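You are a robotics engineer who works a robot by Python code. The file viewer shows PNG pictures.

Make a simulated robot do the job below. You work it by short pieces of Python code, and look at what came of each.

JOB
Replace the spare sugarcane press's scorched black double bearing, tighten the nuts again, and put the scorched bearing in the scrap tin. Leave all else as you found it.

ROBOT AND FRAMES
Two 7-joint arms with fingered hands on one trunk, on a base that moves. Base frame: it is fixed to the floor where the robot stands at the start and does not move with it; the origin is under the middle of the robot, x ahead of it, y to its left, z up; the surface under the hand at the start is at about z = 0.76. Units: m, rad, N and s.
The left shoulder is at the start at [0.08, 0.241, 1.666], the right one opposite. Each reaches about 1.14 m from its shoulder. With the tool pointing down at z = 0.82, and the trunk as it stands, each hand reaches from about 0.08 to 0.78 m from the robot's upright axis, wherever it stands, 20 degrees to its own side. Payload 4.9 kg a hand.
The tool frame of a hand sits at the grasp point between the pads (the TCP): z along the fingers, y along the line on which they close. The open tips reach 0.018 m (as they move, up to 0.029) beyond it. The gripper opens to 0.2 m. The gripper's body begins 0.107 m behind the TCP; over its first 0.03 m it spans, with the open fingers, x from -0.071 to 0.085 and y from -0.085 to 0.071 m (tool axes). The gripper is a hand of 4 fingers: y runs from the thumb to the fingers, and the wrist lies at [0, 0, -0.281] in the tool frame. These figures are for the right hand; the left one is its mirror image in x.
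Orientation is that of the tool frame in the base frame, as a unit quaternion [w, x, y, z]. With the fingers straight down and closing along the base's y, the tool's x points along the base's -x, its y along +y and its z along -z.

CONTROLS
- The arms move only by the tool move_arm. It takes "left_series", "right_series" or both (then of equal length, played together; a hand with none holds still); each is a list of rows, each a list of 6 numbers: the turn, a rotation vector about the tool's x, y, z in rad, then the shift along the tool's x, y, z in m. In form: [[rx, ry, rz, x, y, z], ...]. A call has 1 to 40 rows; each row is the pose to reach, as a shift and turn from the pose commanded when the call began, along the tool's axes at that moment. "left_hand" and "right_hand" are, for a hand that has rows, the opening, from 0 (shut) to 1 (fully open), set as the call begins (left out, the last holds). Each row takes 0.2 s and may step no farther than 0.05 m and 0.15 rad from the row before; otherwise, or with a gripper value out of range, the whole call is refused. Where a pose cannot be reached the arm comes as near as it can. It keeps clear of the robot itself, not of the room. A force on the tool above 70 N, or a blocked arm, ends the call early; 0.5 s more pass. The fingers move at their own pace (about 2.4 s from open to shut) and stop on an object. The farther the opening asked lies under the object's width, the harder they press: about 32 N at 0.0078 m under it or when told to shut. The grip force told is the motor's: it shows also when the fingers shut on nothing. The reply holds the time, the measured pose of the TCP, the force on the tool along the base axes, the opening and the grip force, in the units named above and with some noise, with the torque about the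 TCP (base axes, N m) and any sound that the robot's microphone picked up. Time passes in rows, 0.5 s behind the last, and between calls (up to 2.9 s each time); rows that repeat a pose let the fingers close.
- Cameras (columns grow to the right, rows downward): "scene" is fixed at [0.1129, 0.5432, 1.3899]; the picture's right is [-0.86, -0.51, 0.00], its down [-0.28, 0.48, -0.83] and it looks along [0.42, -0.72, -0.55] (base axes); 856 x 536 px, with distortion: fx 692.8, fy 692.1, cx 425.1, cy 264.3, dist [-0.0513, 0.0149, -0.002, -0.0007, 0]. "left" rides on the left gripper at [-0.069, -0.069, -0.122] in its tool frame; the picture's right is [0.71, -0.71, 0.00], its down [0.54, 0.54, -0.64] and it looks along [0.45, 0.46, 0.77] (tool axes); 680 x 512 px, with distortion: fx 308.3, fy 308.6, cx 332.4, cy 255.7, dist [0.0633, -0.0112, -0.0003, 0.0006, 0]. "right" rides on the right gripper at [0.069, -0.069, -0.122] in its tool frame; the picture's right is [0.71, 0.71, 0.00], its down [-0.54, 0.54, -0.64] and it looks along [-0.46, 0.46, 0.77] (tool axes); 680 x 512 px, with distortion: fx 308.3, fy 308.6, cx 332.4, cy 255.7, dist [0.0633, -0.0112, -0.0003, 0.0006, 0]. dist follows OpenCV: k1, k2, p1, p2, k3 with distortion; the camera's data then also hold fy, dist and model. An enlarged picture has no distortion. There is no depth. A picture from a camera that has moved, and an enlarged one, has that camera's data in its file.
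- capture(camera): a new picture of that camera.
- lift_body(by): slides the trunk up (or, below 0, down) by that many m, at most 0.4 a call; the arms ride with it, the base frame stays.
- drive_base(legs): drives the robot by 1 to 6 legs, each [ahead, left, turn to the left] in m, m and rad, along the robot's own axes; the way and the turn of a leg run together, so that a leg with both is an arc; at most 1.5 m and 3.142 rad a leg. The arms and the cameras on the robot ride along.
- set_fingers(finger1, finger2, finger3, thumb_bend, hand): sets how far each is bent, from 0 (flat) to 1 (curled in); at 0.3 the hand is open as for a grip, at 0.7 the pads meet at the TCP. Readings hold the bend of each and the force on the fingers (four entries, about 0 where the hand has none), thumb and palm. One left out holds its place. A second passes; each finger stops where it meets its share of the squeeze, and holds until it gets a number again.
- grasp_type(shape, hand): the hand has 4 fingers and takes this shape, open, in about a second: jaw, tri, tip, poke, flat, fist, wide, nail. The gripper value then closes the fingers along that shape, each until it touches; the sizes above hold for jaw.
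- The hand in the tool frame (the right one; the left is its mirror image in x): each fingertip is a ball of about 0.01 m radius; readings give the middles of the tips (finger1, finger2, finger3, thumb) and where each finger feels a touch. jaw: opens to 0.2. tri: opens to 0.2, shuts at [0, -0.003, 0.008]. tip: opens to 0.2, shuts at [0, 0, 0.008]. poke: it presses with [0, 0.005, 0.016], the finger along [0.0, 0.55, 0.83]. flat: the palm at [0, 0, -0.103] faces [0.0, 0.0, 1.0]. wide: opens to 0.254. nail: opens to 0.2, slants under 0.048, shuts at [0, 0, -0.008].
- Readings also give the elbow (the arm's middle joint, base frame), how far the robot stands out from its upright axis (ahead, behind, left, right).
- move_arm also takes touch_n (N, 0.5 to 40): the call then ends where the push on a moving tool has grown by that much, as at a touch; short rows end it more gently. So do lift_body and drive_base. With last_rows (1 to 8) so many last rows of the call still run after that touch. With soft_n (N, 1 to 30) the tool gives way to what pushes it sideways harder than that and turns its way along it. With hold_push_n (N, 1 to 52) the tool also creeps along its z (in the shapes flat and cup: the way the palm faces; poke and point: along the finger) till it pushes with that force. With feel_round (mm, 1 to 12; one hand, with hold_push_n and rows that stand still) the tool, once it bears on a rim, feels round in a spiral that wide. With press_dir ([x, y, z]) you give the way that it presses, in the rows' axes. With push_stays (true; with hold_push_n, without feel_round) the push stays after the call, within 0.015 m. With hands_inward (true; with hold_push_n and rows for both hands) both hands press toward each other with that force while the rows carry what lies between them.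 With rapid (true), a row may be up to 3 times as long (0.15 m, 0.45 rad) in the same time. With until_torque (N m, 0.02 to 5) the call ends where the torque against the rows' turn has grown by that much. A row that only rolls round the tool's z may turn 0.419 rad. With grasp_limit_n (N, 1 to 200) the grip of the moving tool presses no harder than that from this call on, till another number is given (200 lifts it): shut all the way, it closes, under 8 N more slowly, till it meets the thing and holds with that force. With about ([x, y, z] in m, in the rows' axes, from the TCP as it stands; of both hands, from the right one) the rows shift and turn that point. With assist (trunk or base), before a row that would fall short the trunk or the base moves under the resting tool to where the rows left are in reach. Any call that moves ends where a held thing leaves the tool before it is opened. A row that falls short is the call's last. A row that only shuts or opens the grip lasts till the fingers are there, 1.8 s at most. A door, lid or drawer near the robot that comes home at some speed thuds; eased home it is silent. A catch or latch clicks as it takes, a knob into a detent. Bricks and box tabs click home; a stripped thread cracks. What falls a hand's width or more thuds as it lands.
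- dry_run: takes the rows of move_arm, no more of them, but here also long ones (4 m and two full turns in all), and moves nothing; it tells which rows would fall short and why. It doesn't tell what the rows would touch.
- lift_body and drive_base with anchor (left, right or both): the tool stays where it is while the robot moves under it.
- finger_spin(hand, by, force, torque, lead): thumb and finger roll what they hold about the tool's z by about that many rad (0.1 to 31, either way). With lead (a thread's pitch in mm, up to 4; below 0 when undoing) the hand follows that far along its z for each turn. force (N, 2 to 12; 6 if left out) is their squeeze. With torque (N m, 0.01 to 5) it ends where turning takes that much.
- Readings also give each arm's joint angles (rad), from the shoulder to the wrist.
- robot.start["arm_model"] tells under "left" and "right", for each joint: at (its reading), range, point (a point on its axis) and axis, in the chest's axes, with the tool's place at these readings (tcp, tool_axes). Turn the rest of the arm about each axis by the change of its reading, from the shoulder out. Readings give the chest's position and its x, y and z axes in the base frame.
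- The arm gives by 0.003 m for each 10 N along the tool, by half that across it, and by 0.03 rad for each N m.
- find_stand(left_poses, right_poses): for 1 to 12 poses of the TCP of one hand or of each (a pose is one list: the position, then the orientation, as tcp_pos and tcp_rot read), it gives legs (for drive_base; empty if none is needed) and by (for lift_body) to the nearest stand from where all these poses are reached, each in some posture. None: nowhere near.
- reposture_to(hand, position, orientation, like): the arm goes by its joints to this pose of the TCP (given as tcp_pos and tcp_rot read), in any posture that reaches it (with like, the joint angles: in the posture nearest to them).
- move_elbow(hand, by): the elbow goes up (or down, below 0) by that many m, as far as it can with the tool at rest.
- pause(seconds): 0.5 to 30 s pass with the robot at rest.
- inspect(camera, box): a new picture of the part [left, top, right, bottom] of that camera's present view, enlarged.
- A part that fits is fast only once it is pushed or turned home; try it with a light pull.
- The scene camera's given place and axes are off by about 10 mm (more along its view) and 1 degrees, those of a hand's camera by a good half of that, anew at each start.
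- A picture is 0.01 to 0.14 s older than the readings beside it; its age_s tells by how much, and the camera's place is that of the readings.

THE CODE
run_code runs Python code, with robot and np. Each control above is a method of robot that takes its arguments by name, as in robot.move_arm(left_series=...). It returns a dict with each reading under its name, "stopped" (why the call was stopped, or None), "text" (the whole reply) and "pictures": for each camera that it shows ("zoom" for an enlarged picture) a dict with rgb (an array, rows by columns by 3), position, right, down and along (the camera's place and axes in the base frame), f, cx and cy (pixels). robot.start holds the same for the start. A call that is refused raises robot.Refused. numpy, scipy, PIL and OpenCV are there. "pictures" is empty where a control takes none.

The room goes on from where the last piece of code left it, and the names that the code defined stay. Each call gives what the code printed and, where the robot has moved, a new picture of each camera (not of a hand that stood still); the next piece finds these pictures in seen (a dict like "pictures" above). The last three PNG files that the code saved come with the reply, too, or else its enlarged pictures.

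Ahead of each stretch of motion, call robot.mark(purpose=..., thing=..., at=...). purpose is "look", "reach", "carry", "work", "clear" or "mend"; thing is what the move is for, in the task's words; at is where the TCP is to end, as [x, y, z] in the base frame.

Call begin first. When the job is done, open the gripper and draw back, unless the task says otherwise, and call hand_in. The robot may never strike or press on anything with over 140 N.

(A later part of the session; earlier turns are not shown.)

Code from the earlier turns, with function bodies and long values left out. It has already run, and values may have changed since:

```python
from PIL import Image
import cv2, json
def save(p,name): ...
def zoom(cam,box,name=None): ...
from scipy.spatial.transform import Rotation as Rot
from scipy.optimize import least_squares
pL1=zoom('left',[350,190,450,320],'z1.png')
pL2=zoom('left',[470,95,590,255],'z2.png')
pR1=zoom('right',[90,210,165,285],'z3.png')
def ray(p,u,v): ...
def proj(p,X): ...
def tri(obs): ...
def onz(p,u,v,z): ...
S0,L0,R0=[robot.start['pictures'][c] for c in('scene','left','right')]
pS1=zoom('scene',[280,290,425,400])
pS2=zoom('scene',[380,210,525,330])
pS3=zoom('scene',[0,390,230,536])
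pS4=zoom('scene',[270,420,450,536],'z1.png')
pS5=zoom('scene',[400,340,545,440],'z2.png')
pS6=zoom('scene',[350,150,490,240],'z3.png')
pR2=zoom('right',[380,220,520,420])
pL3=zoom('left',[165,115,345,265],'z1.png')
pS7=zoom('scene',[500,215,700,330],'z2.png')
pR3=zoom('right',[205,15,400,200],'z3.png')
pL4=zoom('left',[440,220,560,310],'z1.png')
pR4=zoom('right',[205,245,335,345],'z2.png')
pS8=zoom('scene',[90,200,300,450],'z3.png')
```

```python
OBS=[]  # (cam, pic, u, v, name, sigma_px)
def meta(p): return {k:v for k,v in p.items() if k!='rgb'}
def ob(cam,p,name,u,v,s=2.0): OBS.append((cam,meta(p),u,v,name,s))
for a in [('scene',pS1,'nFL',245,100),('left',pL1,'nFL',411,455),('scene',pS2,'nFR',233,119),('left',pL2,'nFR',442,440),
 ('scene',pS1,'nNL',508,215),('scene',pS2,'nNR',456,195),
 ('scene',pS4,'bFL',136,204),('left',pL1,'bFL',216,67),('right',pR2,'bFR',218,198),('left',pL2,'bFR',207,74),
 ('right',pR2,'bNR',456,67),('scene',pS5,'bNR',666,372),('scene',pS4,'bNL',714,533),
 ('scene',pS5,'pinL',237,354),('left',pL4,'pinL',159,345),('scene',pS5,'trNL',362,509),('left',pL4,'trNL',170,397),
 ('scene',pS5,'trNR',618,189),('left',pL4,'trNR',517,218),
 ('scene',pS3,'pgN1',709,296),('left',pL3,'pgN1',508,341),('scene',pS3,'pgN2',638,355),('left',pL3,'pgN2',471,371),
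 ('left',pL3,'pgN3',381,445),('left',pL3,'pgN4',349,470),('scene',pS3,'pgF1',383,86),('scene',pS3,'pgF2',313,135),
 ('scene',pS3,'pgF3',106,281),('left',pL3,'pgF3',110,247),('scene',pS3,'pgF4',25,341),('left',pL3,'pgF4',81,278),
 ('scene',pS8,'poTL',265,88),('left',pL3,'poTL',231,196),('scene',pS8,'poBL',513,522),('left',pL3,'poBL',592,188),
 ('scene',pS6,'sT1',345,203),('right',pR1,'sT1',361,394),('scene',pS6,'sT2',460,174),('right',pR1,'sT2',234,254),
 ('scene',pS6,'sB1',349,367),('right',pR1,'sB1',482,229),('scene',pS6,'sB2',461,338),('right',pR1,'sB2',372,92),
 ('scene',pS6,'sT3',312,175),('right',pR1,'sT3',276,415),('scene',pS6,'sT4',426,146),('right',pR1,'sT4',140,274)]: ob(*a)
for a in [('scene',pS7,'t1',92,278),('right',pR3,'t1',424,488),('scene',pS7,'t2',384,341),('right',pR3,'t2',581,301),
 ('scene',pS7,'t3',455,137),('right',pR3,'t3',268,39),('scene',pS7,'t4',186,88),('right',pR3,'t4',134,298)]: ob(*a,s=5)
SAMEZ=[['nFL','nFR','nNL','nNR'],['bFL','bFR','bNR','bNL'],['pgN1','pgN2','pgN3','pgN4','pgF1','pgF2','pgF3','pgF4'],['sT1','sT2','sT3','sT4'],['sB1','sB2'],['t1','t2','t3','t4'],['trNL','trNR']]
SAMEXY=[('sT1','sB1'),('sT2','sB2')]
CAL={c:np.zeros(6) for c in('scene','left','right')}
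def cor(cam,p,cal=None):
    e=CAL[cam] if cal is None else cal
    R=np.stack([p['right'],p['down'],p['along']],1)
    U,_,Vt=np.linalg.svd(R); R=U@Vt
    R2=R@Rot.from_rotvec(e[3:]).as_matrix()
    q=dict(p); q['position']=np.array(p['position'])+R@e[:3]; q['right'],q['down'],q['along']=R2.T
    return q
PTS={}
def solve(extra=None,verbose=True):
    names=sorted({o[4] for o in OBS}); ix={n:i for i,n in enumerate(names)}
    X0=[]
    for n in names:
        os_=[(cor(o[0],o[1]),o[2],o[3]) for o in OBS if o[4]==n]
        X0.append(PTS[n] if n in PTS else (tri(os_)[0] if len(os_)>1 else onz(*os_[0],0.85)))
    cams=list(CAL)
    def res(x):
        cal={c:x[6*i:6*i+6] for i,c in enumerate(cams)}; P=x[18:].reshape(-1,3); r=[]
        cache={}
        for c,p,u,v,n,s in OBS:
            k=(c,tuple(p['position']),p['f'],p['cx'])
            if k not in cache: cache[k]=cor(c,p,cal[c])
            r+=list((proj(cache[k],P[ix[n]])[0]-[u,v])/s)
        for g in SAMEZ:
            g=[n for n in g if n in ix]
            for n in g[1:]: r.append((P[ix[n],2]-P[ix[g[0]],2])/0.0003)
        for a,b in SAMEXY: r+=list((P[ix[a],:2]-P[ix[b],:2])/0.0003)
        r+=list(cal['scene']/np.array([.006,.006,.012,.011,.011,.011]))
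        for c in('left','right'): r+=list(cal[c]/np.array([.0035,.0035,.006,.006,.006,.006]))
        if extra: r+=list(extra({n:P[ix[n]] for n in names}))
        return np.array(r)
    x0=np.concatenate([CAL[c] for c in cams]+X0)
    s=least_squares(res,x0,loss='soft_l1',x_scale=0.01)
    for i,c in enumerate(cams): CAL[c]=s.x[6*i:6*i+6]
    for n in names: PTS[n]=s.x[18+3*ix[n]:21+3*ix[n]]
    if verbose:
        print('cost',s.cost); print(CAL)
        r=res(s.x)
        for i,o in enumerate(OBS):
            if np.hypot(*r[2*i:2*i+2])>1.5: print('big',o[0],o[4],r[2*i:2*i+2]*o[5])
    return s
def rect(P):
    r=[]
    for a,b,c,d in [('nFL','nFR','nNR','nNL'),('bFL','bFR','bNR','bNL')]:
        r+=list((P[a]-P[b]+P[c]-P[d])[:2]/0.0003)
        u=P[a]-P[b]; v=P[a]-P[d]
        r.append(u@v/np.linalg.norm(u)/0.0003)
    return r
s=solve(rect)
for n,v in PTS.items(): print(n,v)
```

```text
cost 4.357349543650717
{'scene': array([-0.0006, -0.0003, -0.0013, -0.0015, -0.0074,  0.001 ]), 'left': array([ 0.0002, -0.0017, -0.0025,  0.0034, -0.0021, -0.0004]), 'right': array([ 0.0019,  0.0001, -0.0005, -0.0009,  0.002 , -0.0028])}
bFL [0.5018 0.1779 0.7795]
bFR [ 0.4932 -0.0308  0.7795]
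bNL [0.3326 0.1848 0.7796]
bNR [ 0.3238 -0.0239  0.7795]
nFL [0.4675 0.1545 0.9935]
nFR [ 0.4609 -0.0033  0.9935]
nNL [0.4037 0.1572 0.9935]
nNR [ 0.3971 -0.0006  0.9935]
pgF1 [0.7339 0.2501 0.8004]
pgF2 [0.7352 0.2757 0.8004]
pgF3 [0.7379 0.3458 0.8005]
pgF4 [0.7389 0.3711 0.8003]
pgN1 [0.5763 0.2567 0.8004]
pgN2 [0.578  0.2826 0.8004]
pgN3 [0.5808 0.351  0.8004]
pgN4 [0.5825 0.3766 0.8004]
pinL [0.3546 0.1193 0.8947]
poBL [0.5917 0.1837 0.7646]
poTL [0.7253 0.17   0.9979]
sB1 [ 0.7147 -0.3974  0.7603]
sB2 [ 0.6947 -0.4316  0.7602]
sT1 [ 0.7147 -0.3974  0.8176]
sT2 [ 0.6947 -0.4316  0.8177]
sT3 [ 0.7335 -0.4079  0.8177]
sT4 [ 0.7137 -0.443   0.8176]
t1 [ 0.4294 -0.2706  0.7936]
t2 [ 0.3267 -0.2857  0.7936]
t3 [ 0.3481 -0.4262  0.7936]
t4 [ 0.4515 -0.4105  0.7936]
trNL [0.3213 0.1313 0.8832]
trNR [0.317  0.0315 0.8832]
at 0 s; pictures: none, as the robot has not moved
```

```python
def setframe():
    global O,RP,YAW
    O=np.mean([PTS[n] for n in('nFL','nFR','nNL','nNR')],0); O[2]=0
    ey=PTS['nFL']-PTS['nFR']+PTS['nNL']-PTS['nNR']+PTS['bFL']-PTS['bFR']+PTS['bNL']-PTS['bNR']; ey[2]=0; ey/=np.linalg.norm(ey)
    RP=np.array([[ey[1],-ey[0],0],ey,[0,0,1]]).T; YAW=np.arctan2(-ey[0],ey[1])
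setframe(); print(O,np.degrees(YAW))
def W(p): return O+np.asarray(p,float)@RP.T
def Pf(X): return (np.asarray(X)-O)@RP
def onp(cam,p,u,v,axis,val):
    o,d=ray(cor(cam,p),u,v); o=Pf(o); d=d@RP
    return o+d*(val-o[axis])/d[axis]
for n in PTS: print(n,Pf(PTS[n]))
print('nut NL top verts'); 
for uv in [(430,228),(441,191),(494,167),(556,174),(590,205),(579,243),(523,268),(461,260)]:
    q=onp('scene',pS1,*uv,2,0.9935); d=q-Pf(PTS['nNL']); print(q,np.hypot(*d[:2]),np.degrees(np.arctan2(d[1],d[0])))
print('cap L outer face')
for y in (0.089,0.090,0.091):
  print(y,[onp('scene',pS1,*uv,1,y) for uv in [(162,177),(167,216),(543,352),(543,390)]])
print('blue L'); print([onp('scene',pS1,*uv,1,0.090) for uv in [(271,270),(432,342),(437,432)]])
print('R inner'); print([onp('scene',pS2,*uv,1,-0.068) for uv in [(161,184),(162,216),(484,298),(483,333),(250,252),(251,329),(387,303),(386,377),(492,335),(171,222)]])
print('post L', [onp('scene',pS4,*uv,1,0.090) for uv in [(541,171),(551,369),(246,207)]])
```

```text
[0.4323 0.077  0.    ] -2.3825284769999393
bFL [0.0653 0.1037 0.7795]
bFR [ 0.0653 -0.1051  0.7795]
bNL [-0.1041  0.1036  0.7796]
bNR [-0.1041 -0.1053  0.7795]
nFL [0.0319 0.0789 0.9935]
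nFR [ 0.0319 -0.079   0.9935]
nNL [-0.0319  0.079   0.9935]
nNR [-0.0319 -0.079   0.9935]
pgF1 [0.2942 0.1855 0.8004]
pgF2 [0.2944 0.2112 0.8004]
pgF3 [0.2942 0.2813 0.8005]
pgF4 [0.2942 0.3066 0.8003]
pgN1 [0.1365 0.1855 0.8004]
pgN2 [0.137  0.2115 0.8004]
pgN3 [0.137  0.28   0.8004]
pgN4 [0.1377 0.3056 0.8004]
pinL [-0.0794  0.0391  0.8947]
poBL [0.1548 0.1132 0.7646]
poTL [0.2889 0.1051 0.9979]
sB1 [ 0.3019 -0.4622  0.7603]
sB2 [ 0.2833 -0.4973  0.7602]
sT1 [ 0.302  -0.4623  0.8176]
sT2 [ 0.2833 -0.4972  0.8177]
sT3 [ 0.3211 -0.4719  0.8177]
sT4 [ 0.3028 -0.5078  0.8176]
t1 [ 0.0115 -0.3474  0.7936]
t2 [-0.0904 -0.3667  0.7936]
t3 [-0.0631 -0.5063  0.7936]
t4 [ 0.0395 -0.4863  0.7936]
trNL [-0.1132  0.0497  0.8832]
trNR [-0.1132 -0.0502  0.8832]
nut NL top verts
[-0.0221  0.0899  0.9935] 0.01463687949277739 48.06011117216877
[-0.0172  0.0802  0.9935] 0.014758119114805065 4.947546972806777
[-0.0212  0.0692  0.9935] 0.014494851105344668 -42.51578747598407
[-0.0323  0.0645  0.9935] 0.014435299998682568 -91.61437096412254
[-0.0431  0.0685  0.9935] 0.01528479953634157 -136.8145295319051
[-0.0478  0.0785  0.9935] 0.01584585294107583 -178.17473344126105
[-0.0433  0.0896  0.9935] 0.01562253649462049 136.88996200000585
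[-0.0325  0.094   0.9935] 0.015004219582664152 92.17765928672095
cap L outer face
0.089 [array([0.0468, 0.089 , 0.9748]), array([0.0469, 0.089 , 0.9649]), array([-0.0463,  0.089 ,  0.9742]), array([-0.0458,  0.089 ,  0.9645])]
0.09 [array([0.0457, 0.09  , 0.976 ]), array([0.0459, 0.09  , 0.9661]), array([-0.0471,  0.09  ,  0.9753]), array([-0.0466,  0.09  ,  0.9657])]
0.091 [array([0.0447, 0.091 , 0.9771]), array([0.0448, 0.091 , 0.9672]), array([-0.0479,  0.091 ,  0.9765]), array([-0.0474,  0.091 ,  0.9669])]
blue L
[array([0.0193, 0.09  , 0.9644]), array([-0.0204,  0.09  ,  0.9649]), array([-0.0198,  0.09  ,  0.9415])]
R inner
[array([ 0.0465, -0.068 ,  0.9754]), array([ 0.0465, -0.068 ,  0.9659]), array([-0.0466, -0.068 ,  0.9758]), array([-0.0466, -0.068 ,  0.9657]), array([ 0.02  , -0.068 ,  0.9647]), array([ 0.0201, -0.068 ,  0.9413]), array([-0.0198, -0.068 ,  0.9643]), array([-0.0198, -0.068 ,  0.9422]), array([-0.049 , -0.068 ,  0.9661]), array([ 0.0438, -0.068 ,  0.965 ])]
post L [array([-0.0505,  0.09  ,  0.851 ]), array([-0.0502,  0.09  ,  0.7831]), array([0.0419, 0.09  , 0.7794])]
at 0 s; pictures: none, as the robot has not moved
```

```python
def big(p,box,name,k=4,rot=False):
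    im=Image.fromarray(p['rgb']).crop(box); im=im.resize((im.width*k,im.height*k),Image.BICUBIC)
    if rot: im=im.rotate(180)
    im.save(name)
p=zoom('scene',[290,130,390,230]); big(p,(200,40,680,400),'z1.png',2)
p=zoom('right',[225,345,325,420]); big(p,(0,60,680,513),'z2.png',2,True)
pS9=zoom('scene',[295,350,400,470],'z3.png')
```

```text
at 0 s; pictures: z1.png, z2.png, z3.png
```

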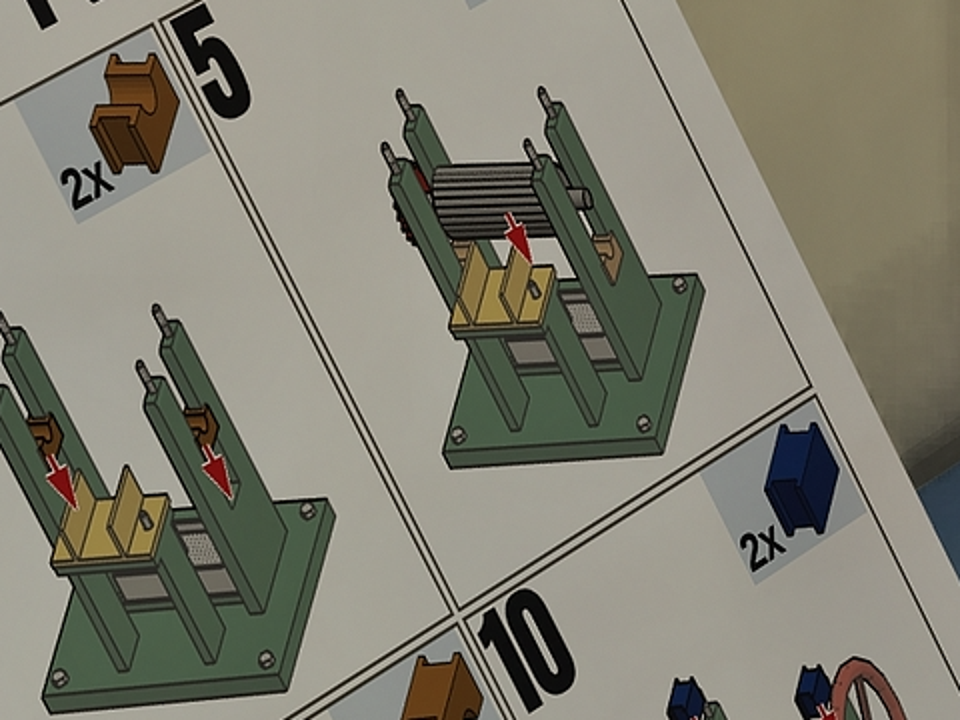

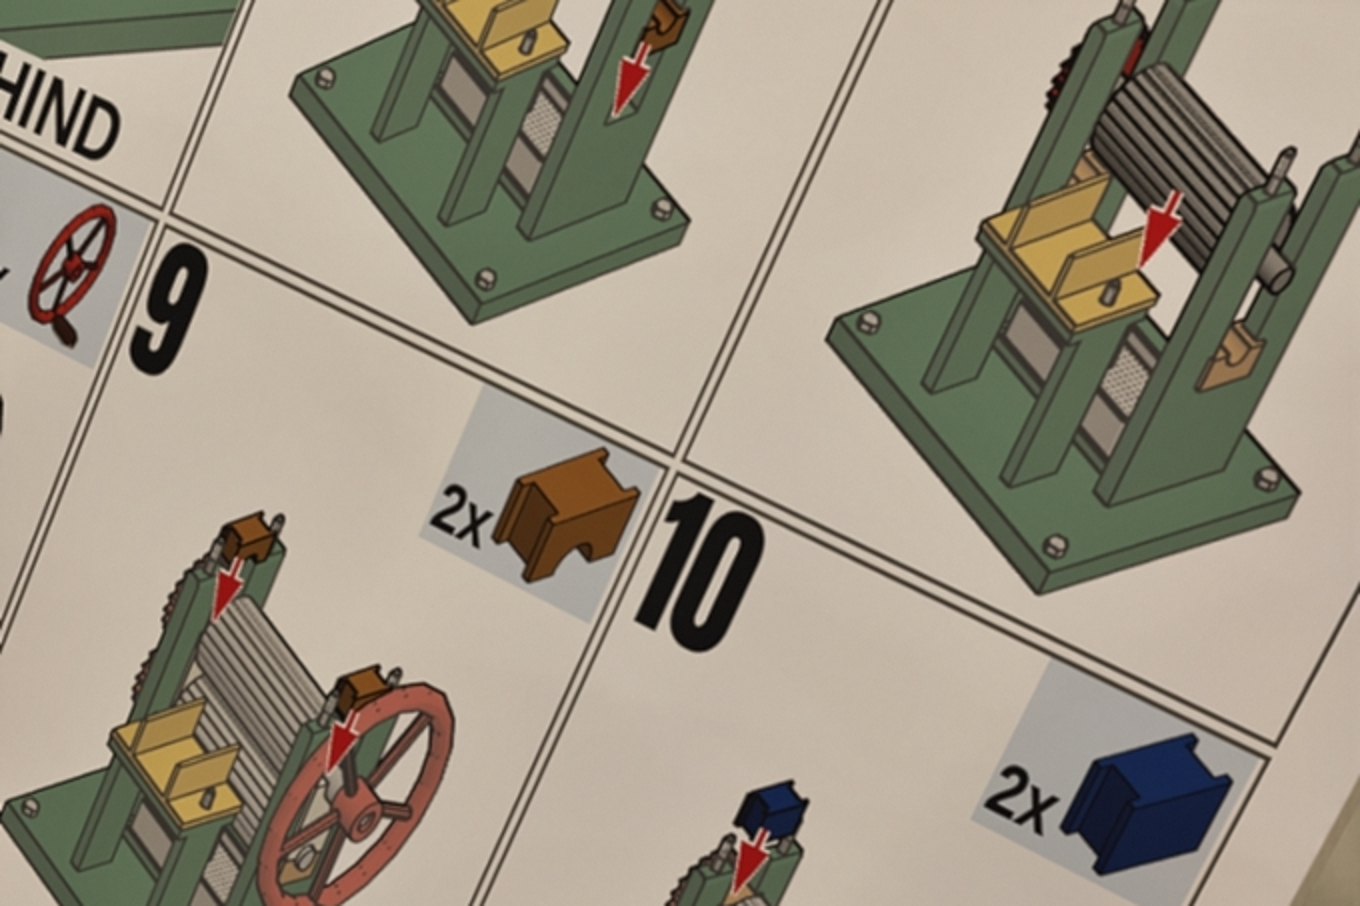

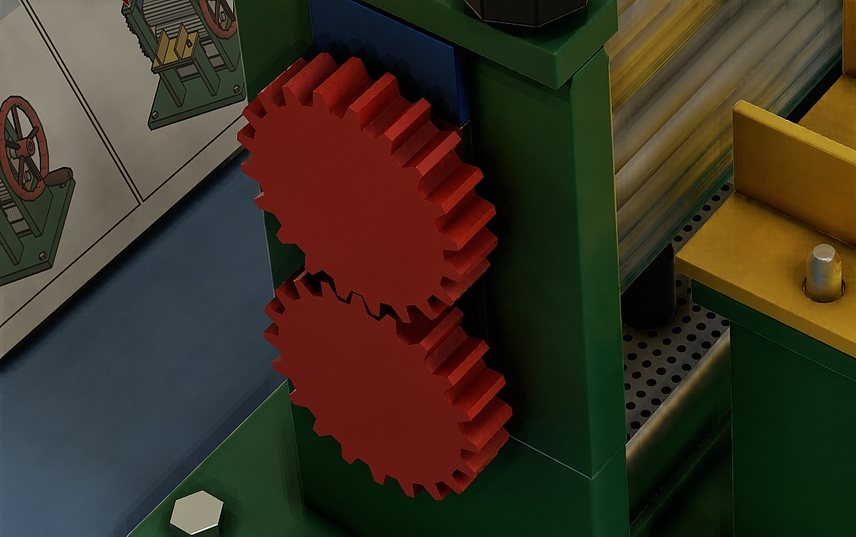

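```python
def fitcirc(cam,p,uvs,y0):
    def f(x):
        q=np.array([onp(cam,p,u,v,1,x[0]) for u,v in uvs]); return np.hypot(q[:,0],q[:,2]-x[1])-x[2]
    s=least_squares(f,[y0,0.92,0.03]); return s.x,np.abs(s.fun).max()
print('upper gear',fitcirc('scene',pS9,[(245,109),(261,95),(286,88),(316,92),(349,106),(384,130),(416,164),(441,202),(458,243),(238,135),(243,168),(256,203),(279,240),(406,320),(434,317)],0.105))
print('lower gear',fitcirc('scene',pS9,[(266,305),(265,334),(275,366),(292,398),(316,432),(346,460),(377,482),(410,495),(440,499),(475,452),(472,417),(453,381),(431,346)],0.105))
print('roller end',fitcirc('scene',pS2,[(255,337),(280,334),(305,339),(330,350),(355,371),(380,402),(395,435),(400,468)],-0.066))
g=(255*(pS9['rgb']/255.)**0.5).astype(np.uint8); Image.fromarray(g).save('z1.png')
pS10=zoom('scene',[370,205,530,365],'z2.png')
g=(255*(pR2['rgb']/255.)**0.6).astype(np.uint8); Image.fromarray(g).save('z3.png')
```

```text
upper gear (array([0.1054, 0.921 , 0.0308]), np.float64(0.0006115783606604475))
lower gear (array([0.1051, 0.8637, 0.0311]), np.float64(0.0011933050349301755))
roller end (array([-0.0632,  0.9216,  0.027 ]), np.float64(0.00034885144938813853))
at 0 s; pictures: z1.png, z2.png, z3.png
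```

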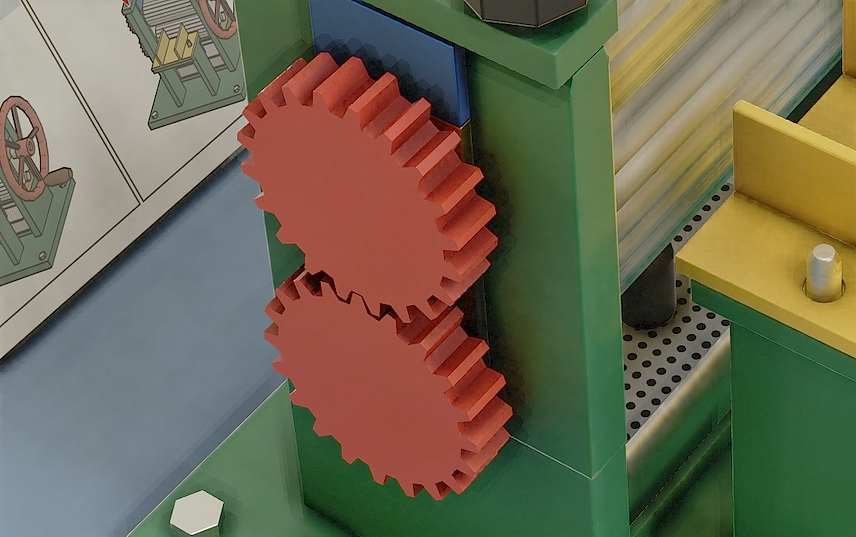

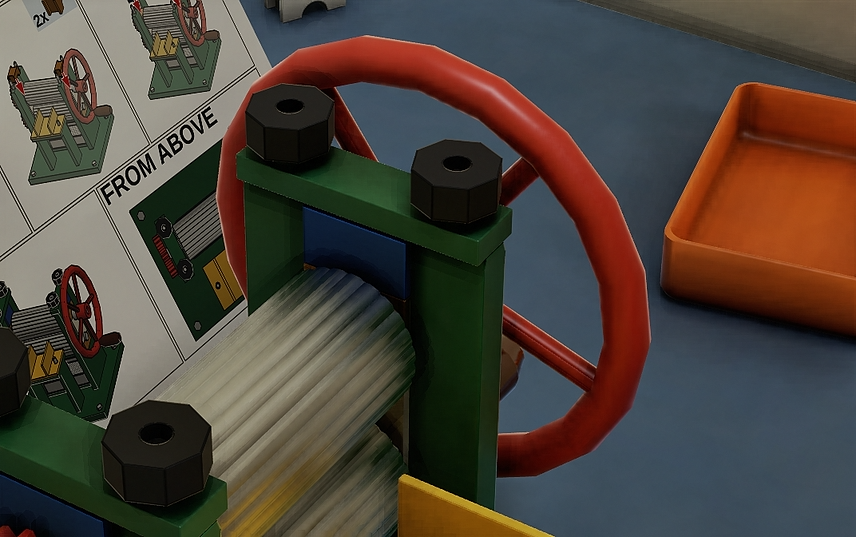

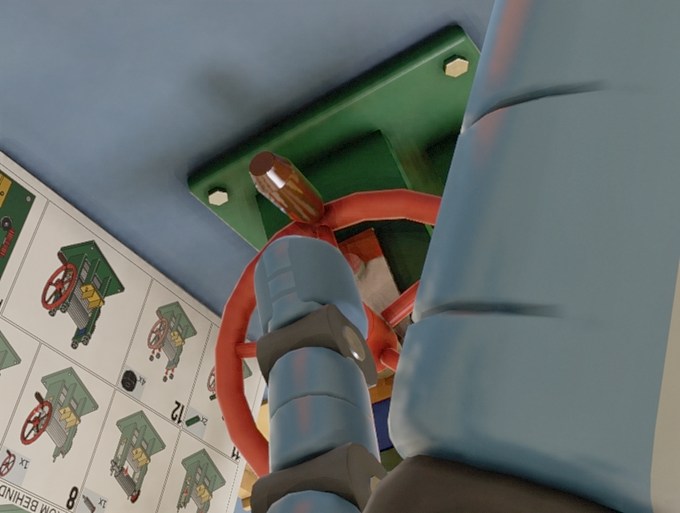

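```python
def raycirc(cam,p,u,v,y,R,zc=0.921):
    o,d=ray(cor(cam,p),u,v); o=Pf(o); d=d@RP
    a=np.linspace(0,2*np.pi,2000); C=np.stack([R*np.cos(a),np.full_like(a,y),zc+R*np.sin(a)],1)-o
    return np.linalg.norm(C-np.outer(C@d,d),axis=1).min()
sil=[('scene',pS10,u,v) for u,v in [(370,36),(436,45),(505,77),(567,135),(616,204),(645,276),(650,342),(633,402),(594,447),(540,473),(218,190),(224,130),(254,84),(305,49),(380,82),(430,90),(490,122),(540,175),(578,235),(600,300),(600,360),(580,405),(530,432)]]
sil+=[('left',pL2,u,v) for u,v in [(350,114),(400,138),(450,183),(302,165),(310,128)]]
s=least_squares(lambda x:[raycirc(*a,x[0],x[1])-x[2] for a in sil],[-0.12,0.07,0.007],diff_step=1e-3); print('wheel y,R,r',s.x,np.abs(s.fun).max())
print('gear tooth inner ends',[ (onp('scene',pS9,*a,1,0.105), onp('scene',pS9,*b,2,onp('scene',pS9,*a,1,0.105)[2])) for a,b in [((349,106),(388,73)),((416,164),(455,131)),((441,202),(479,168))]])
print('tray', [onp('scene',pS5,*uv,2,0.8832) for uv in [(58,361),(131,285),(430,420),(556,265),(260,141)]])
print('fence top',[onp('scene',pS5,*uv,1,0.0265) for uv in [(128,181),(432,320)]])
print('table',[onz(cor('scene',S0),*uv,0.76) for uv in [(690,262),(540,530),(397,175),(0,437)]],[onz(cor('left',L0),*uv,0.76) for uv in [(256,379),(398,302),(157,334)]])
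print('poster base',[onz(cor('right',pR4),*uv,0.762) for uv in [(410,42),(68,304)]], onz(cor('scene',pS8),292,394,0.762))
print('post side',[onp('scene',pS9,*uv,0,-0.046) for uv in [(591,479),(624,449),(572,84),(608,50)]])
print('handle end',onp('right',pR2,264,165,1,-0.18),onp('right',pR2,322,222,1,-0.125))
```

```text
wheel y,R,r [-0.1131  0.0796  0.0075] 0.0013785953758140117
gear tooth inner ends [(array([-0.0032,  0.105 ,  0.9513]), array([-0.0037,  0.0926,  0.9513])), (array([-0.0204,  0.105 ,  0.9436]), array([-0.0211,  0.0928,  0.9436])), (array([-0.0264,  0.105 ,  0.9359]), array([-0.0269,  0.0927,  0.9359]))]
tray [array([-0.0458,  0.0494,  0.8832]), array([-0.0463,  0.025 ,  0.8832]), array([-0.1126,  0.0243,  0.8832]), array([-0.113 , -0.0245,  0.8832]), array([-0.0455, -0.0235,  0.8832])]
fence top [array([-0.047 ,  0.0265,  0.9119]), array([-0.1132,  0.0265,  0.9112])]
table [array([ 0.2218, -0.4909,  0.76  ]), array([0.2373, 0.1051, 0.76  ]), array([ 0.8125, -0.5167,  0.76  ]), array([0.849, 0.321, 0.76 ])] [array([0.2799, 0.8109, 0.76  ]), array([0.2518, 0.3012, 0.76  ]), array([0.5881, 0.8022, 0.76  ])]
poster base [array([ 0.5774, -0.2349,  0.762 ]), array([ 0.7665, -0.2439,  0.762 ])] [0.7829 0.1758 0.762 ]
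post side [array([-0.046 ,  0.0848,  0.8429]), array([-0.046 ,  0.072 ,  0.8406]), array([-0.046 ,  0.0838,  0.9623]), array([-0.046 ,  0.0711,  0.962 ])]
handle end [-0.0011 -0.18    0.8473] [-0.0032 -0.125   0.854 ]
at 0 s; pictures: none, as the robot has not moved
```

```python
RD=np.array([[-1.,0,0],[0,1,0],[0,0,-1]])
def Rz(a): return Rot.from_rotvec([0,0,a]).as_matrix()
def Rdown(deg): return Rz(YAW+np.radians(deg))@RD      # yaw in the press's frame
def q2R(q): return Rot.from_quat([q[1],q[2],q[3],q[0]]).as_matrix()
def R2q(R): q=Rot.from_matrix(R).as_quat(); return [q[3],q[0],q[1],q[2]]
LAST=robot.start
def meas(h,r=None):
    r=r or LAST; return np.array(r[h+'_tcp_pos']),q2R(r[h+'_tcp_rot'])
CMD={h:meas(h) for h in('left','right')}
from scipy.spatial.transform import Slerp
def path(h,wps,v=0.18,w=0.6,blend=0.03,n=None,start=None,ease=0.35):
    """poses through way points (pos,R or None), corners rounded, eased in and out"""
    p0,R0_=start or CMD[h]; P=[np.array(p0)]; Rs=[R0_]
    for p,R in wps: P.append(np.array(p,float)); Rs.append(R)
    L=np.r_[0,np.cumsum([max(np.linalg.norm(P[i+1]-P[i]),1e-6) for i in range(len(P)-1)])]
    ki=[i for i,R in enumerate(Rs) if R is not None]
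    kL=[L[i] for i in ki]; kR=[Rs[i] for i in ki]
    if ki[-1]!=len(P)-1: kL.append(L[-1]); kR.append(kR[-1])
    sl=Slerp(kL,Rot.from_matrix(np.array(kR)))
    s=np.linspace(0,L[-1],600); X=np.stack([np.interp(s,L,[p[k] for p in P]) for k in range(3)],1)
    for i in range(1,len(P)-1):
        b=min(blend,(L[i]-L[i-1])/2,(L[i+1]-L[i])/2); m=np.abs(s-L[i])<b
        a=P[i]+(P[i-1]-P[i])*b/(L[i]-L[i-1]); c=P[i]+(P[i+1]-P[i])*b/(L[i+1]-L[i]); t=((s[m]-L[i]+b)/(2*b))[:,None]
        X[m]=(1-t)**2*a+2*t*(1-t)*P[i]+t*t*c
    Q=sl(np.clip(s,0,L[-1]))
    dt=np.maximum(np.linalg.norm(np.diff(X,axis=0),axis=1)/v,(Q[1:]*Q[:-1].inv()).magnitude()/w)+1e-9
    T=np.r_[0,np.cumsum(dt)]
    ta=min(T[-1],ease*2)                       # ramp time
    tot=T[-1]+ta
    N=n or max(1,int(np.ceil(tot/0.2)))
    tt=np.linspace(0,tot,N+1)[1:]
    if ta>0: u=np.where(tt<ta,tt**2/(2*ta),np.where(tt>tot-ta,T[-1]-(tot-tt)**2/(2*ta),tt-ta/2))
    else: u=tt
    si=np.clip(np.interp(u,T,s),0,L[-1])
    return [(np.array([np.interp(a,s,X[:,k]) for k in range(3)]),sl([a]).as_matrix()[0]) for a in si]
def rows(h,poses):
    p0,R0_=CMD[h]
    return [list(map(float,np.r_[Rot.from_matrix(R0_.T@R).as_rotvec(),R0_.T@(p-p0)])) for p,R in poses]
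def yawtilt(R):
    M=Rz(-YAW)@R@RD.T; ya=np.arctan2(M[1,0],M[0,0]); return round(float(np.degrees(ya)),2),np.round(np.degrees(-R[:2,2]),2)
def rep(h,r=None):
    r=r or LAST; p,R=meas(h,r)
    print(h,'t',r['t'],'P',Pf(p),'err mm',np.round((p-CMD[h][0])*1e3,1),'yaw,tilt',*yawtilt(R),'F',r[h+'_force'],'T',r[h+'_ft_torque'],'w',r[h+'_width'],'gf',r[h+'_grasp_force'],'ff',r[h+'_finger forces'],'stop',r['stopped'])
def go(left=None,right=None,**kw):
    global LAST
    ps={h:list(p) for h,p in(('left',left),('right',right)) if p is not None}
    N=max(len(p) for p in ps.values())
    for h in ps:
        ps[h]+= [ps[h][-1]]*(N-len(ps[h])); kw[h+'_series']=rows(h,ps[h])
    r=robot.move_arm(**kw); LAST=r
    for h in ps:
        CMD[h]=ps[h][-1] if (r['stopped'] is None and 'hold_push_n' not in kw and 'soft_n' not in kw) else meas(h,r)
        rep(h,r)
    extra=[l for l in r['text'].split('\n') if not l.startswith(('left_','right_','t:','trunk travel','robot x','stands out','chest '))]
    if extra: print(extra)
    return r
def do(f,**kw):
    global LAST
    LAST=getattr(robot,f)(**kw)
    extra=[l for l in LAST['text'].split('\n') if not l.startswith(('left_','right_','t:','trunk travel','robot x','stands out','chest '))]
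    if extra: print(extra)
    return LAST
def mark(purpose,thing,at): robot.mark(purpose=purpose,thing=thing,at=[round(float(a),4) for a in at])
print(robot.start['left_tcp_rot'],robot.start['left_tcp_pos'])
ps=path('left',[(W([0.032,0.079,1.09]),Rdown(-22))]); print(len(ps))
print(robot.dry_run(left_series=rows('left',ps+[(W([0.032,0.079,0.99]),Rdown(-22)),(W([-0.032,0.079,0.99]),Rdown(-22)),(W([-0.05,0.22,0.775]),Rdown(-22))]))['text'])
for n,p,yo in(('FL',pS1,0),):
    for uv in [(169,109),(187,75),(240,57),(295,63),(323,91),(307,127),(253,147),(196,140)]:
        d=onp('scene',pS1,*uv,2,0.9935)-Pf(PTS['nFL']); print('FL',round(np.hypot(*d[:2]),4),round(np.degrees(np.arctan2(d[1],d[0])),1))
```

```text
[-0.001, 0.0, 1.0, 0.0] [0.672, 0.096, 1.1195]
10
every row is in reach
left fingertips at the last pose, as now bent (base frame): [[0.49, 0.255, 0.767], [0.435, 0.4, 0.767], [0.29, 0.345, 0.767], [0.344, 0.2, 0.767]]
FL 0.0145 43.4
FL 0.0149 -0.7
FL 0.0143 -45.9
FL 0.0146 -91.8
FL 0.0152 -135.8
FL 0.0156 -179.5
FL 0.0149 136.9
FL 0.0144 91.2
at 0 s; pictures: scene
```

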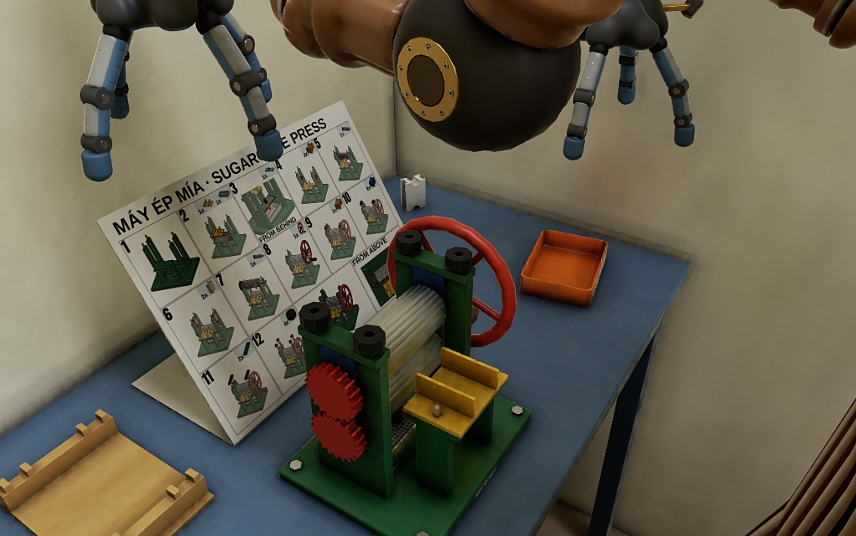

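```python
NUT={'FL':np.array([0.0318,0.079]),'NL':np.array([-0.0322,0.079]),'FR':np.array([0.0318,-0.079]),'NR':np.array([-0.0322,-0.079])}
def N3(n,z): return W([*NUT[n],z])
mark('reach','far left nut',N3('FL',0.988))
go(left=path('left',[(N3('FL',1.085),Rdown(-22.5))]))
r=do('grasp_type',shape='tip',hand='left'); print(r['left_fingertips'],r['left_bend'],r['left_width'])
```

```text
left t 4.2 P [0.028  0.0787 1.0856] err mm [-3.8 -0.2  0.6] yaw,tilt -22.33 [-0.17  0.27] F [0.0, 0.4, -0.1] T [0.01, 0.0, 0.0] w 0.2 gf 0.1 ff [0.0, 0.0, 0.0, 0.1, 0.1, 0.0] stop None
["left joints allow a turn about the tool's z of: [5.934, -1.396]"]
[[-0.1412, 0.0009, -0.0102], [0.0006, 0.1097, 0.0086], [0.1418, 0.0005, -0.0098], [0.0005, -0.1098, 0.0084]] [0.0, 0.3, 0.0, 0.3] 0.2
at 5 s; pictures: scene, left
```

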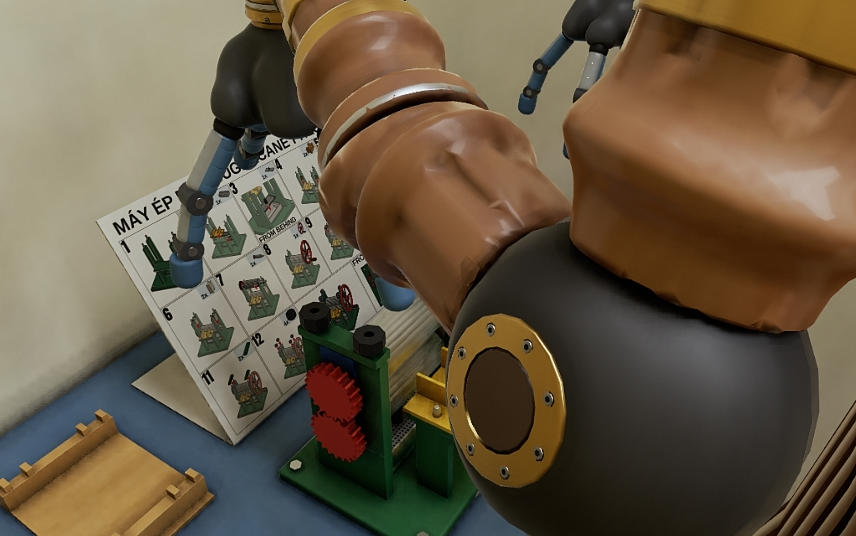

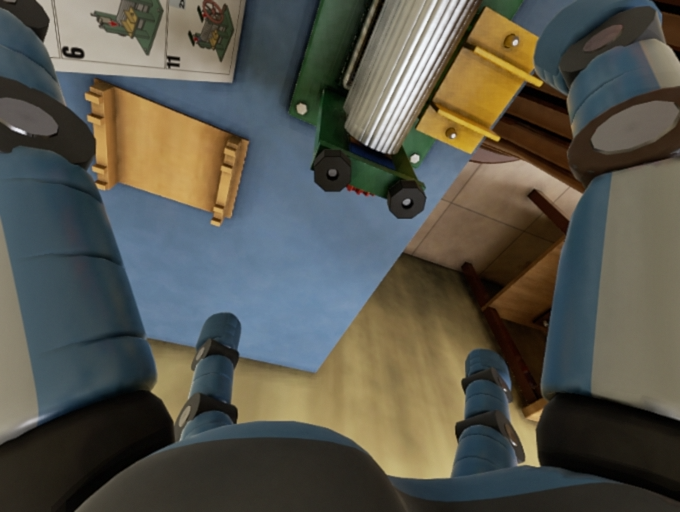

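```python
print(LAST['text'])
pa=zoom('left',[280,90,440,230],'z1.png')
pb=zoom('left',[420,10,560,160],'z2.png')
pc=zoom('left',[70,70,270,235],'z3.png')
print(meta(pa))
for p,ns in((pa,['nFL','nNL','bFL','bNL']),(pb,['pinL','trNL','trNR']),(pc,['pgN1','pgN2','pgN3','pgN4','pgF1','pgF2','pgF3','pgF4','poBL'])):
    for n in ns: print(n,proj(cor('left',p),PTS[n]))
```

```text
t: 5.1
left_tcp_pos: [0.4636, 0.1545, 1.0856]
left_tcp_rot: [0.002, 0.214, 0.977, -0.002]
left_force: [-0.3, 0.2, 0.7]
left_ft_torque: [0.03, -0.02, 0.0]
left_width: 0.2
left_grasp_force: 0.0
left_shape: tip
left_bend: [0.0, 0.3, 0.0, 0.3]
left_finger forces: [0.0, 0.0, 0.1, 0.0, 0.0, 0.0]
left_fingertips: [[-0.1412, 0.0009, -0.0102], [0.0006, 0.1097, 0.0086], [0.1418, 0.0005, -0.0098], [0.0005, -0.1098, 0.0084]]
left_joint angles: [1.442, 0.377, -1.923, 2.124, 0.384, -1.955, 1.796]
left_elbow: [0.1401, 0.3836, 1.2421]
right_tcp_pos: [0.361, -0.3415, 1.0341]
right_tcp_rot: [-0.001, 0.001, 1.0, 0.0]
right_force: [0.2, -0.1, 0.0]
right_ft_torque: [-0.01, 0.01, 0.01]
right_width: 0.1998
right_grasp_force: 0.1
right_shape: jaw
right_bend: [0.3, 0.3, 0.3, 0.3]
right_finger forces: [0.1, 0.0, 0.0, 0.0, 0.0, 0.0]
right_fingertips: [[0.1089, -0.0006, 0.0073], [0.0, 0.1095, 0.008], [-0.1087, -0.0005, 0.0082], [0.0001, -0.1107, 0.0077]]
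right_joint angles: [0.068, -0.349, 0.208, 2.215, 0.075, -1.873, -1.812]
right_elbow: [-0.0355, -0.2433, 1.2299]
trunk travel left (down, up): [-0.684, 0.156]
robot x, y, heading: [-0.0016, -0.0023, -0.002]
stands out: [0.61, 0.3, 0.47, 0.463]
chest position: [0.0032, 0.0001, 1.6655]
chest axes: [[1.0, 0.0, -0.0019], [0.0, 1.0, 0.0], [0.0019, 0.0, 1.0]]
{'position': array([0.4968, 0.0636, 1.2069]), 'right': array([-0.9382, -0.3461, -0.0008]), 'down': array([-0.2664,  0.7208,  0.64  ]), 'along': array([-0.2209,  0.6007, -0.7684]), 'f': 1153.2, 'cx': 238.1, 'cy': 608.5, 'age_s': 0.086}
nFL [[220.6654 300.9749]]
nNL [[501.1169 410.5669]]
bFL [[113.363   61.1382]]
bNL [[534.8894 243.9799]]
pinL [[208.6981 417.0302]]
trNL [[269.9555 480.9219]]
trNR [[527.0487 116.3211]]
pgN1 [[507.2886 246.9519]]
pgN2 [[494.9998 300.3863]]
pgN3 [[469.7816 425.6451]]
pgN4 [[460.0667 466.719 ]]
pgF1 [[93.5071 90.9187]]
pgF2 [[ 97.0495 155.2315]]
pgF3 [[107.4049 308.8707]]
pgF4 [[110.8486 357.0713]]
poBL [[517.8882  32.8319]]
at 5 s; pictures: z1.png, z2.png, z3.png
```

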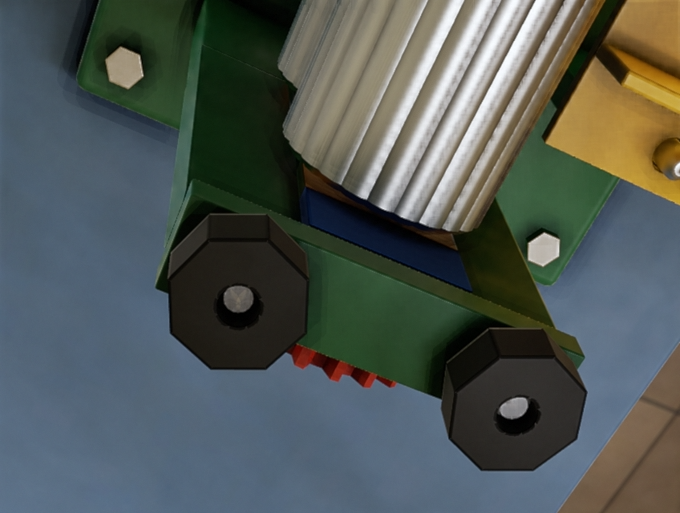

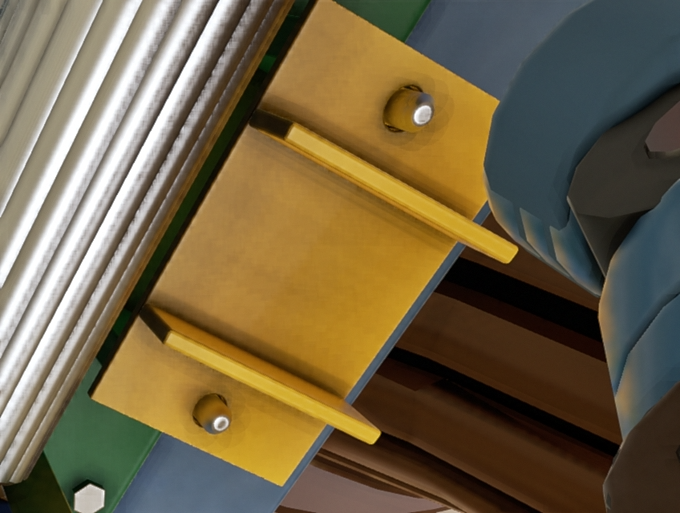

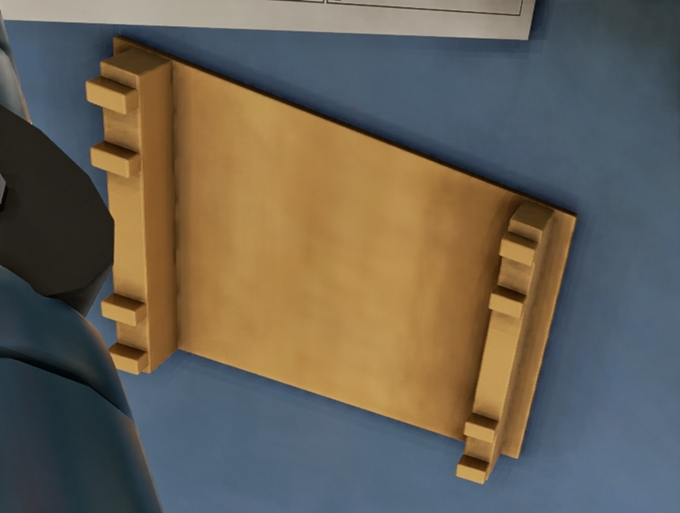

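```python
for a in [(pa,'nFL',239,305),(pa,'nNL',517,414),(pa,'bFL',125,67),(pa,'bNL',543,248),(pb,'pinL',220,423),(pb,'trNL',281,487),
 (pc,'pgN1',517,252),(pc,'pgN2',505,305),(pc,'pgN3',479,432),(pc,'pgN4',471,474),(pc,'pgF1',105,96),(pc,'pgF2',110,161),(pc,'pgF3',119,313),(pc,'poBL',528,39)]: ob('left',*a)
# nut centres from their octagons, in place of the hole centres
def octc(uv): return np.mean(np.array(uv,float),0)
rp={('nFL',pS1['cx']):octc([(169,109),(187,75),(240,57),(295,63),(323,91),(307,127),(253,147),(196,140)]),('nNL',pS1['cx']):octc([(430,228),(441,191),(494,167),(556,174),(590,205),(579,243),(523,268),(461,260)])}
print(rp)
s=solve(rect); setframe(); print(O,np.degrees(YAW))
for n in PTS: print(n,PTS[n],Pf(PTS[n]))
```

```text
{('nFL', 780.8): array([246.25 , 101.125]), ('nNL', 780.8): array([509.25, 217.  ])}
cost 8.123642557871268
{'scene': array([ 0.0024,  0.0023, -0.0105, -0.0034, -0.0108,  0.0005]), 'left': array([-0.0026,  0.0005, -0.0015,  0.0025, -0.0021, -0.0025]), 'right': array([ 0.0035, -0.0012, -0.001 ,  0.0003,  0.0041, -0.0037])}
[0.4298 0.0807 0.    ] -2.2836177619524674
bFL [0.4997 0.1833 0.7756] [0.0658 0.1053 0.7756]
bFR [ 0.4915 -0.0272  0.7757] [ 0.0659 -0.1054  0.7757]
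bNL [0.3289 0.1899 0.7757] [-0.1052  0.105   0.7757]
bNR [ 0.3206 -0.0206  0.7756] [-0.1051 -0.1056  0.7756]
nFL [0.4652 0.1588 0.9915] [0.0323 0.0795 0.9915]
nFR [0.4588 0.     0.9915] [ 0.0322 -0.0795  0.9915]
nNL [0.4008 0.1614 0.9915] [-0.0322  0.0795  0.9915]
nNR [0.3944 0.0026 0.9916] [-0.0323 -0.0795  0.9916]
pgF1 [0.7343 0.2567 0.797 ] [0.2973 0.188  0.797 ]
pgF2 [0.7351 0.2828 0.797 ] [0.297  0.2141 0.797 ]
pgF3 [0.7379 0.3535 0.7971] [0.297  0.2849 0.7971]
pgF4 [0.7389 0.379  0.7969] [0.297  0.3104 0.7969]
pgN1 [0.5748 0.2631 0.797 ] [0.1376 0.1881 0.797 ]
pgN2 [0.5764 0.2893 0.797 ] [0.1381 0.2143 0.797 ]
pgN3 [0.5789 0.3594 0.797 ] [0.1379 0.2844 0.797 ]
pgN4 [0.5798 0.3857 0.797 ] [0.1378 0.3107 0.797 ]
pinL [0.3512 0.1237 0.892 ] [-0.0803  0.0398  0.892 ]
poBL [0.5905 0.1896 0.7608] [0.1562 0.1152 0.7608]
poTL [0.7254 0.1755 0.9962] [0.2916 0.1065 0.9962]
sB1 [ 0.7162 -0.3964  0.7553] [ 0.3052 -0.4653  0.7553]
sB2 [ 0.696  -0.4309  0.7553] [ 0.2864 -0.5006  0.7553]
sT1 [ 0.7162 -0.3964  0.8133] [ 0.3052 -0.4653  0.8133]
sT2 [ 0.696  -0.4309  0.8133] [ 0.2864 -0.5006  0.8133]
sT3 [ 0.7351 -0.4069  0.8133] [ 0.3245 -0.475   0.8133]
sT4 [ 0.7152 -0.4424  0.8133] [ 0.3061 -0.5113  0.8133]
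t1 [ 0.4278 -0.269   0.7893] [ 0.0119 -0.3495  0.7893]
t2 [ 0.3242 -0.2844  0.7893] [-0.091  -0.369   0.7893]
t3 [ 0.3462 -0.4262  0.7893] [-0.0633 -0.5098  0.7893]
t4 [ 0.4504 -0.4101  0.7893] [ 0.0402 -0.4896  0.7893]
trNL [0.3174 0.1357 0.8805] [-0.1144  0.0505  0.8805]
trNR [0.3135 0.0351 0.8805] [-0.1144 -0.0502  0.8805]
at 5 s; pictures: none, as the robot has not moved
```

```python
for i in range(4):
    r=robot.capture(camera='left'); p=r['pictures']['left']; print(p['position'],p['along'],r.get('left_tcp_pos'),r.get('left_tcp_rot'))
CMD['left']=(meas('left')[0],CMD['left'][1])
go(left=path('left',[(N3('FL',1.022),Rdown(-22.5))],n=8),left_hand=0.25)
print(LAST['left_fingertips'],LAST['left_bend'],LAST['left_elbow'])
```

```text
[0.4968 0.0636 1.2069] [-0.2209  0.6007 -0.7684] None None
[0.4968 0.0636 1.2069] [-0.2209  0.6007 -0.7684] None None
[0.4968 0.0636 1.2069] [-0.2209  0.6007 -0.7684] None None
[0.4968 0.0636 1.2069] [-0.2209  0.6007 -0.7684] None None
left t 7.2 P [0.0336 0.0806 1.0212] err mm [ 1.9  1.5 -0.8] yaw,tilt -22.43 [ 0.11 -0.02] F [-0.3, -0.3, -0.1] T [-0.02, -0.01, 0.01] w 0.0804 gf 0.1 ff [0.0, 0.1, 0.0, 0.1, 0.1, 0.1] stop None
["left joints allow a turn about the tool's z of: [5.934, -1.396]"]
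[[-0.1412, 0.0009, -0.0102], [0.0, 0.0438, 0.0088], [0.1455, 0.0004, -0.0127], [0.0, -0.0577, 0.0101]] [0.0, 0.56, 0.0, 0.51] [0.1275, 0.4029, 1.2505]
at 7 s; pictures: scene, left
```

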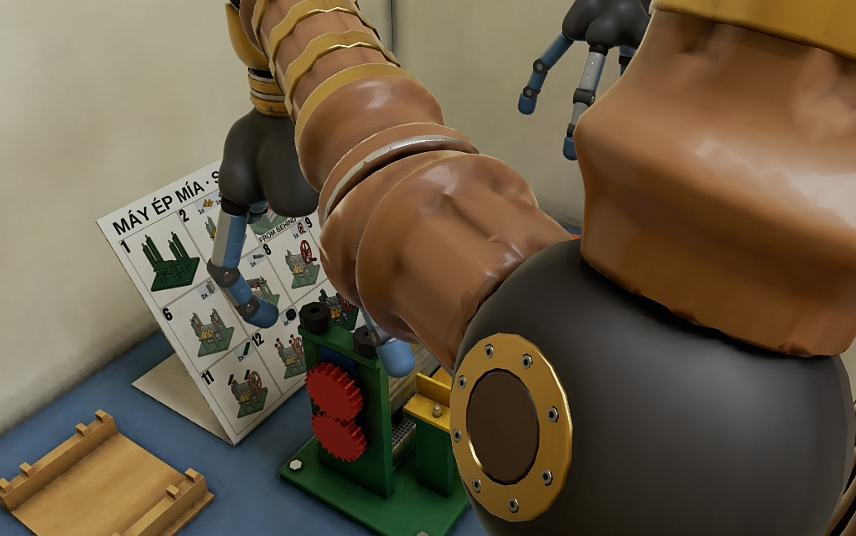

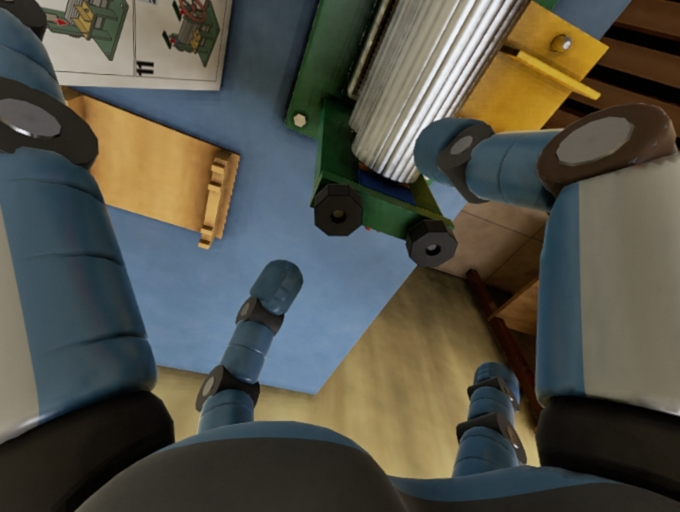

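```python
r=robot.capture(camera='left'); print(r.keys(), r['text']); Lf=r['pictures']['left']; save(Lf,'z3.png')
pa=zoom('left',[250,100,500,320],'z1.png')
ps_=zoom('scene',[190,190,430,390],'z2.png')
print(meta(pa))
for n in ['nFL','nNL','bFL']: print(n,proj(cor('left',pa),PTS[n]))
```

```text
dict_keys(['stopped', 'text', 'taken', 'pictures']) taken
{'position': array([0.5003, 0.0694, 1.1422]), 'right': array([-0.938 , -0.3466, -0.0011]), 'down': array([-0.2667,  0.7197,  0.6409]), 'along': array([-0.2214,  0.6015, -0.7676]), 'f': 729.1, 'cx': 242.4, 'cy': 361.8, 'age_s': 0.085}
nFL [[263.4586 268.4626]]
nNL [[484.8885 347.9417]]
bFL [[170.4482  45.8478]]
at 8 s; pictures: z3.png, z1.png, z2.png
```

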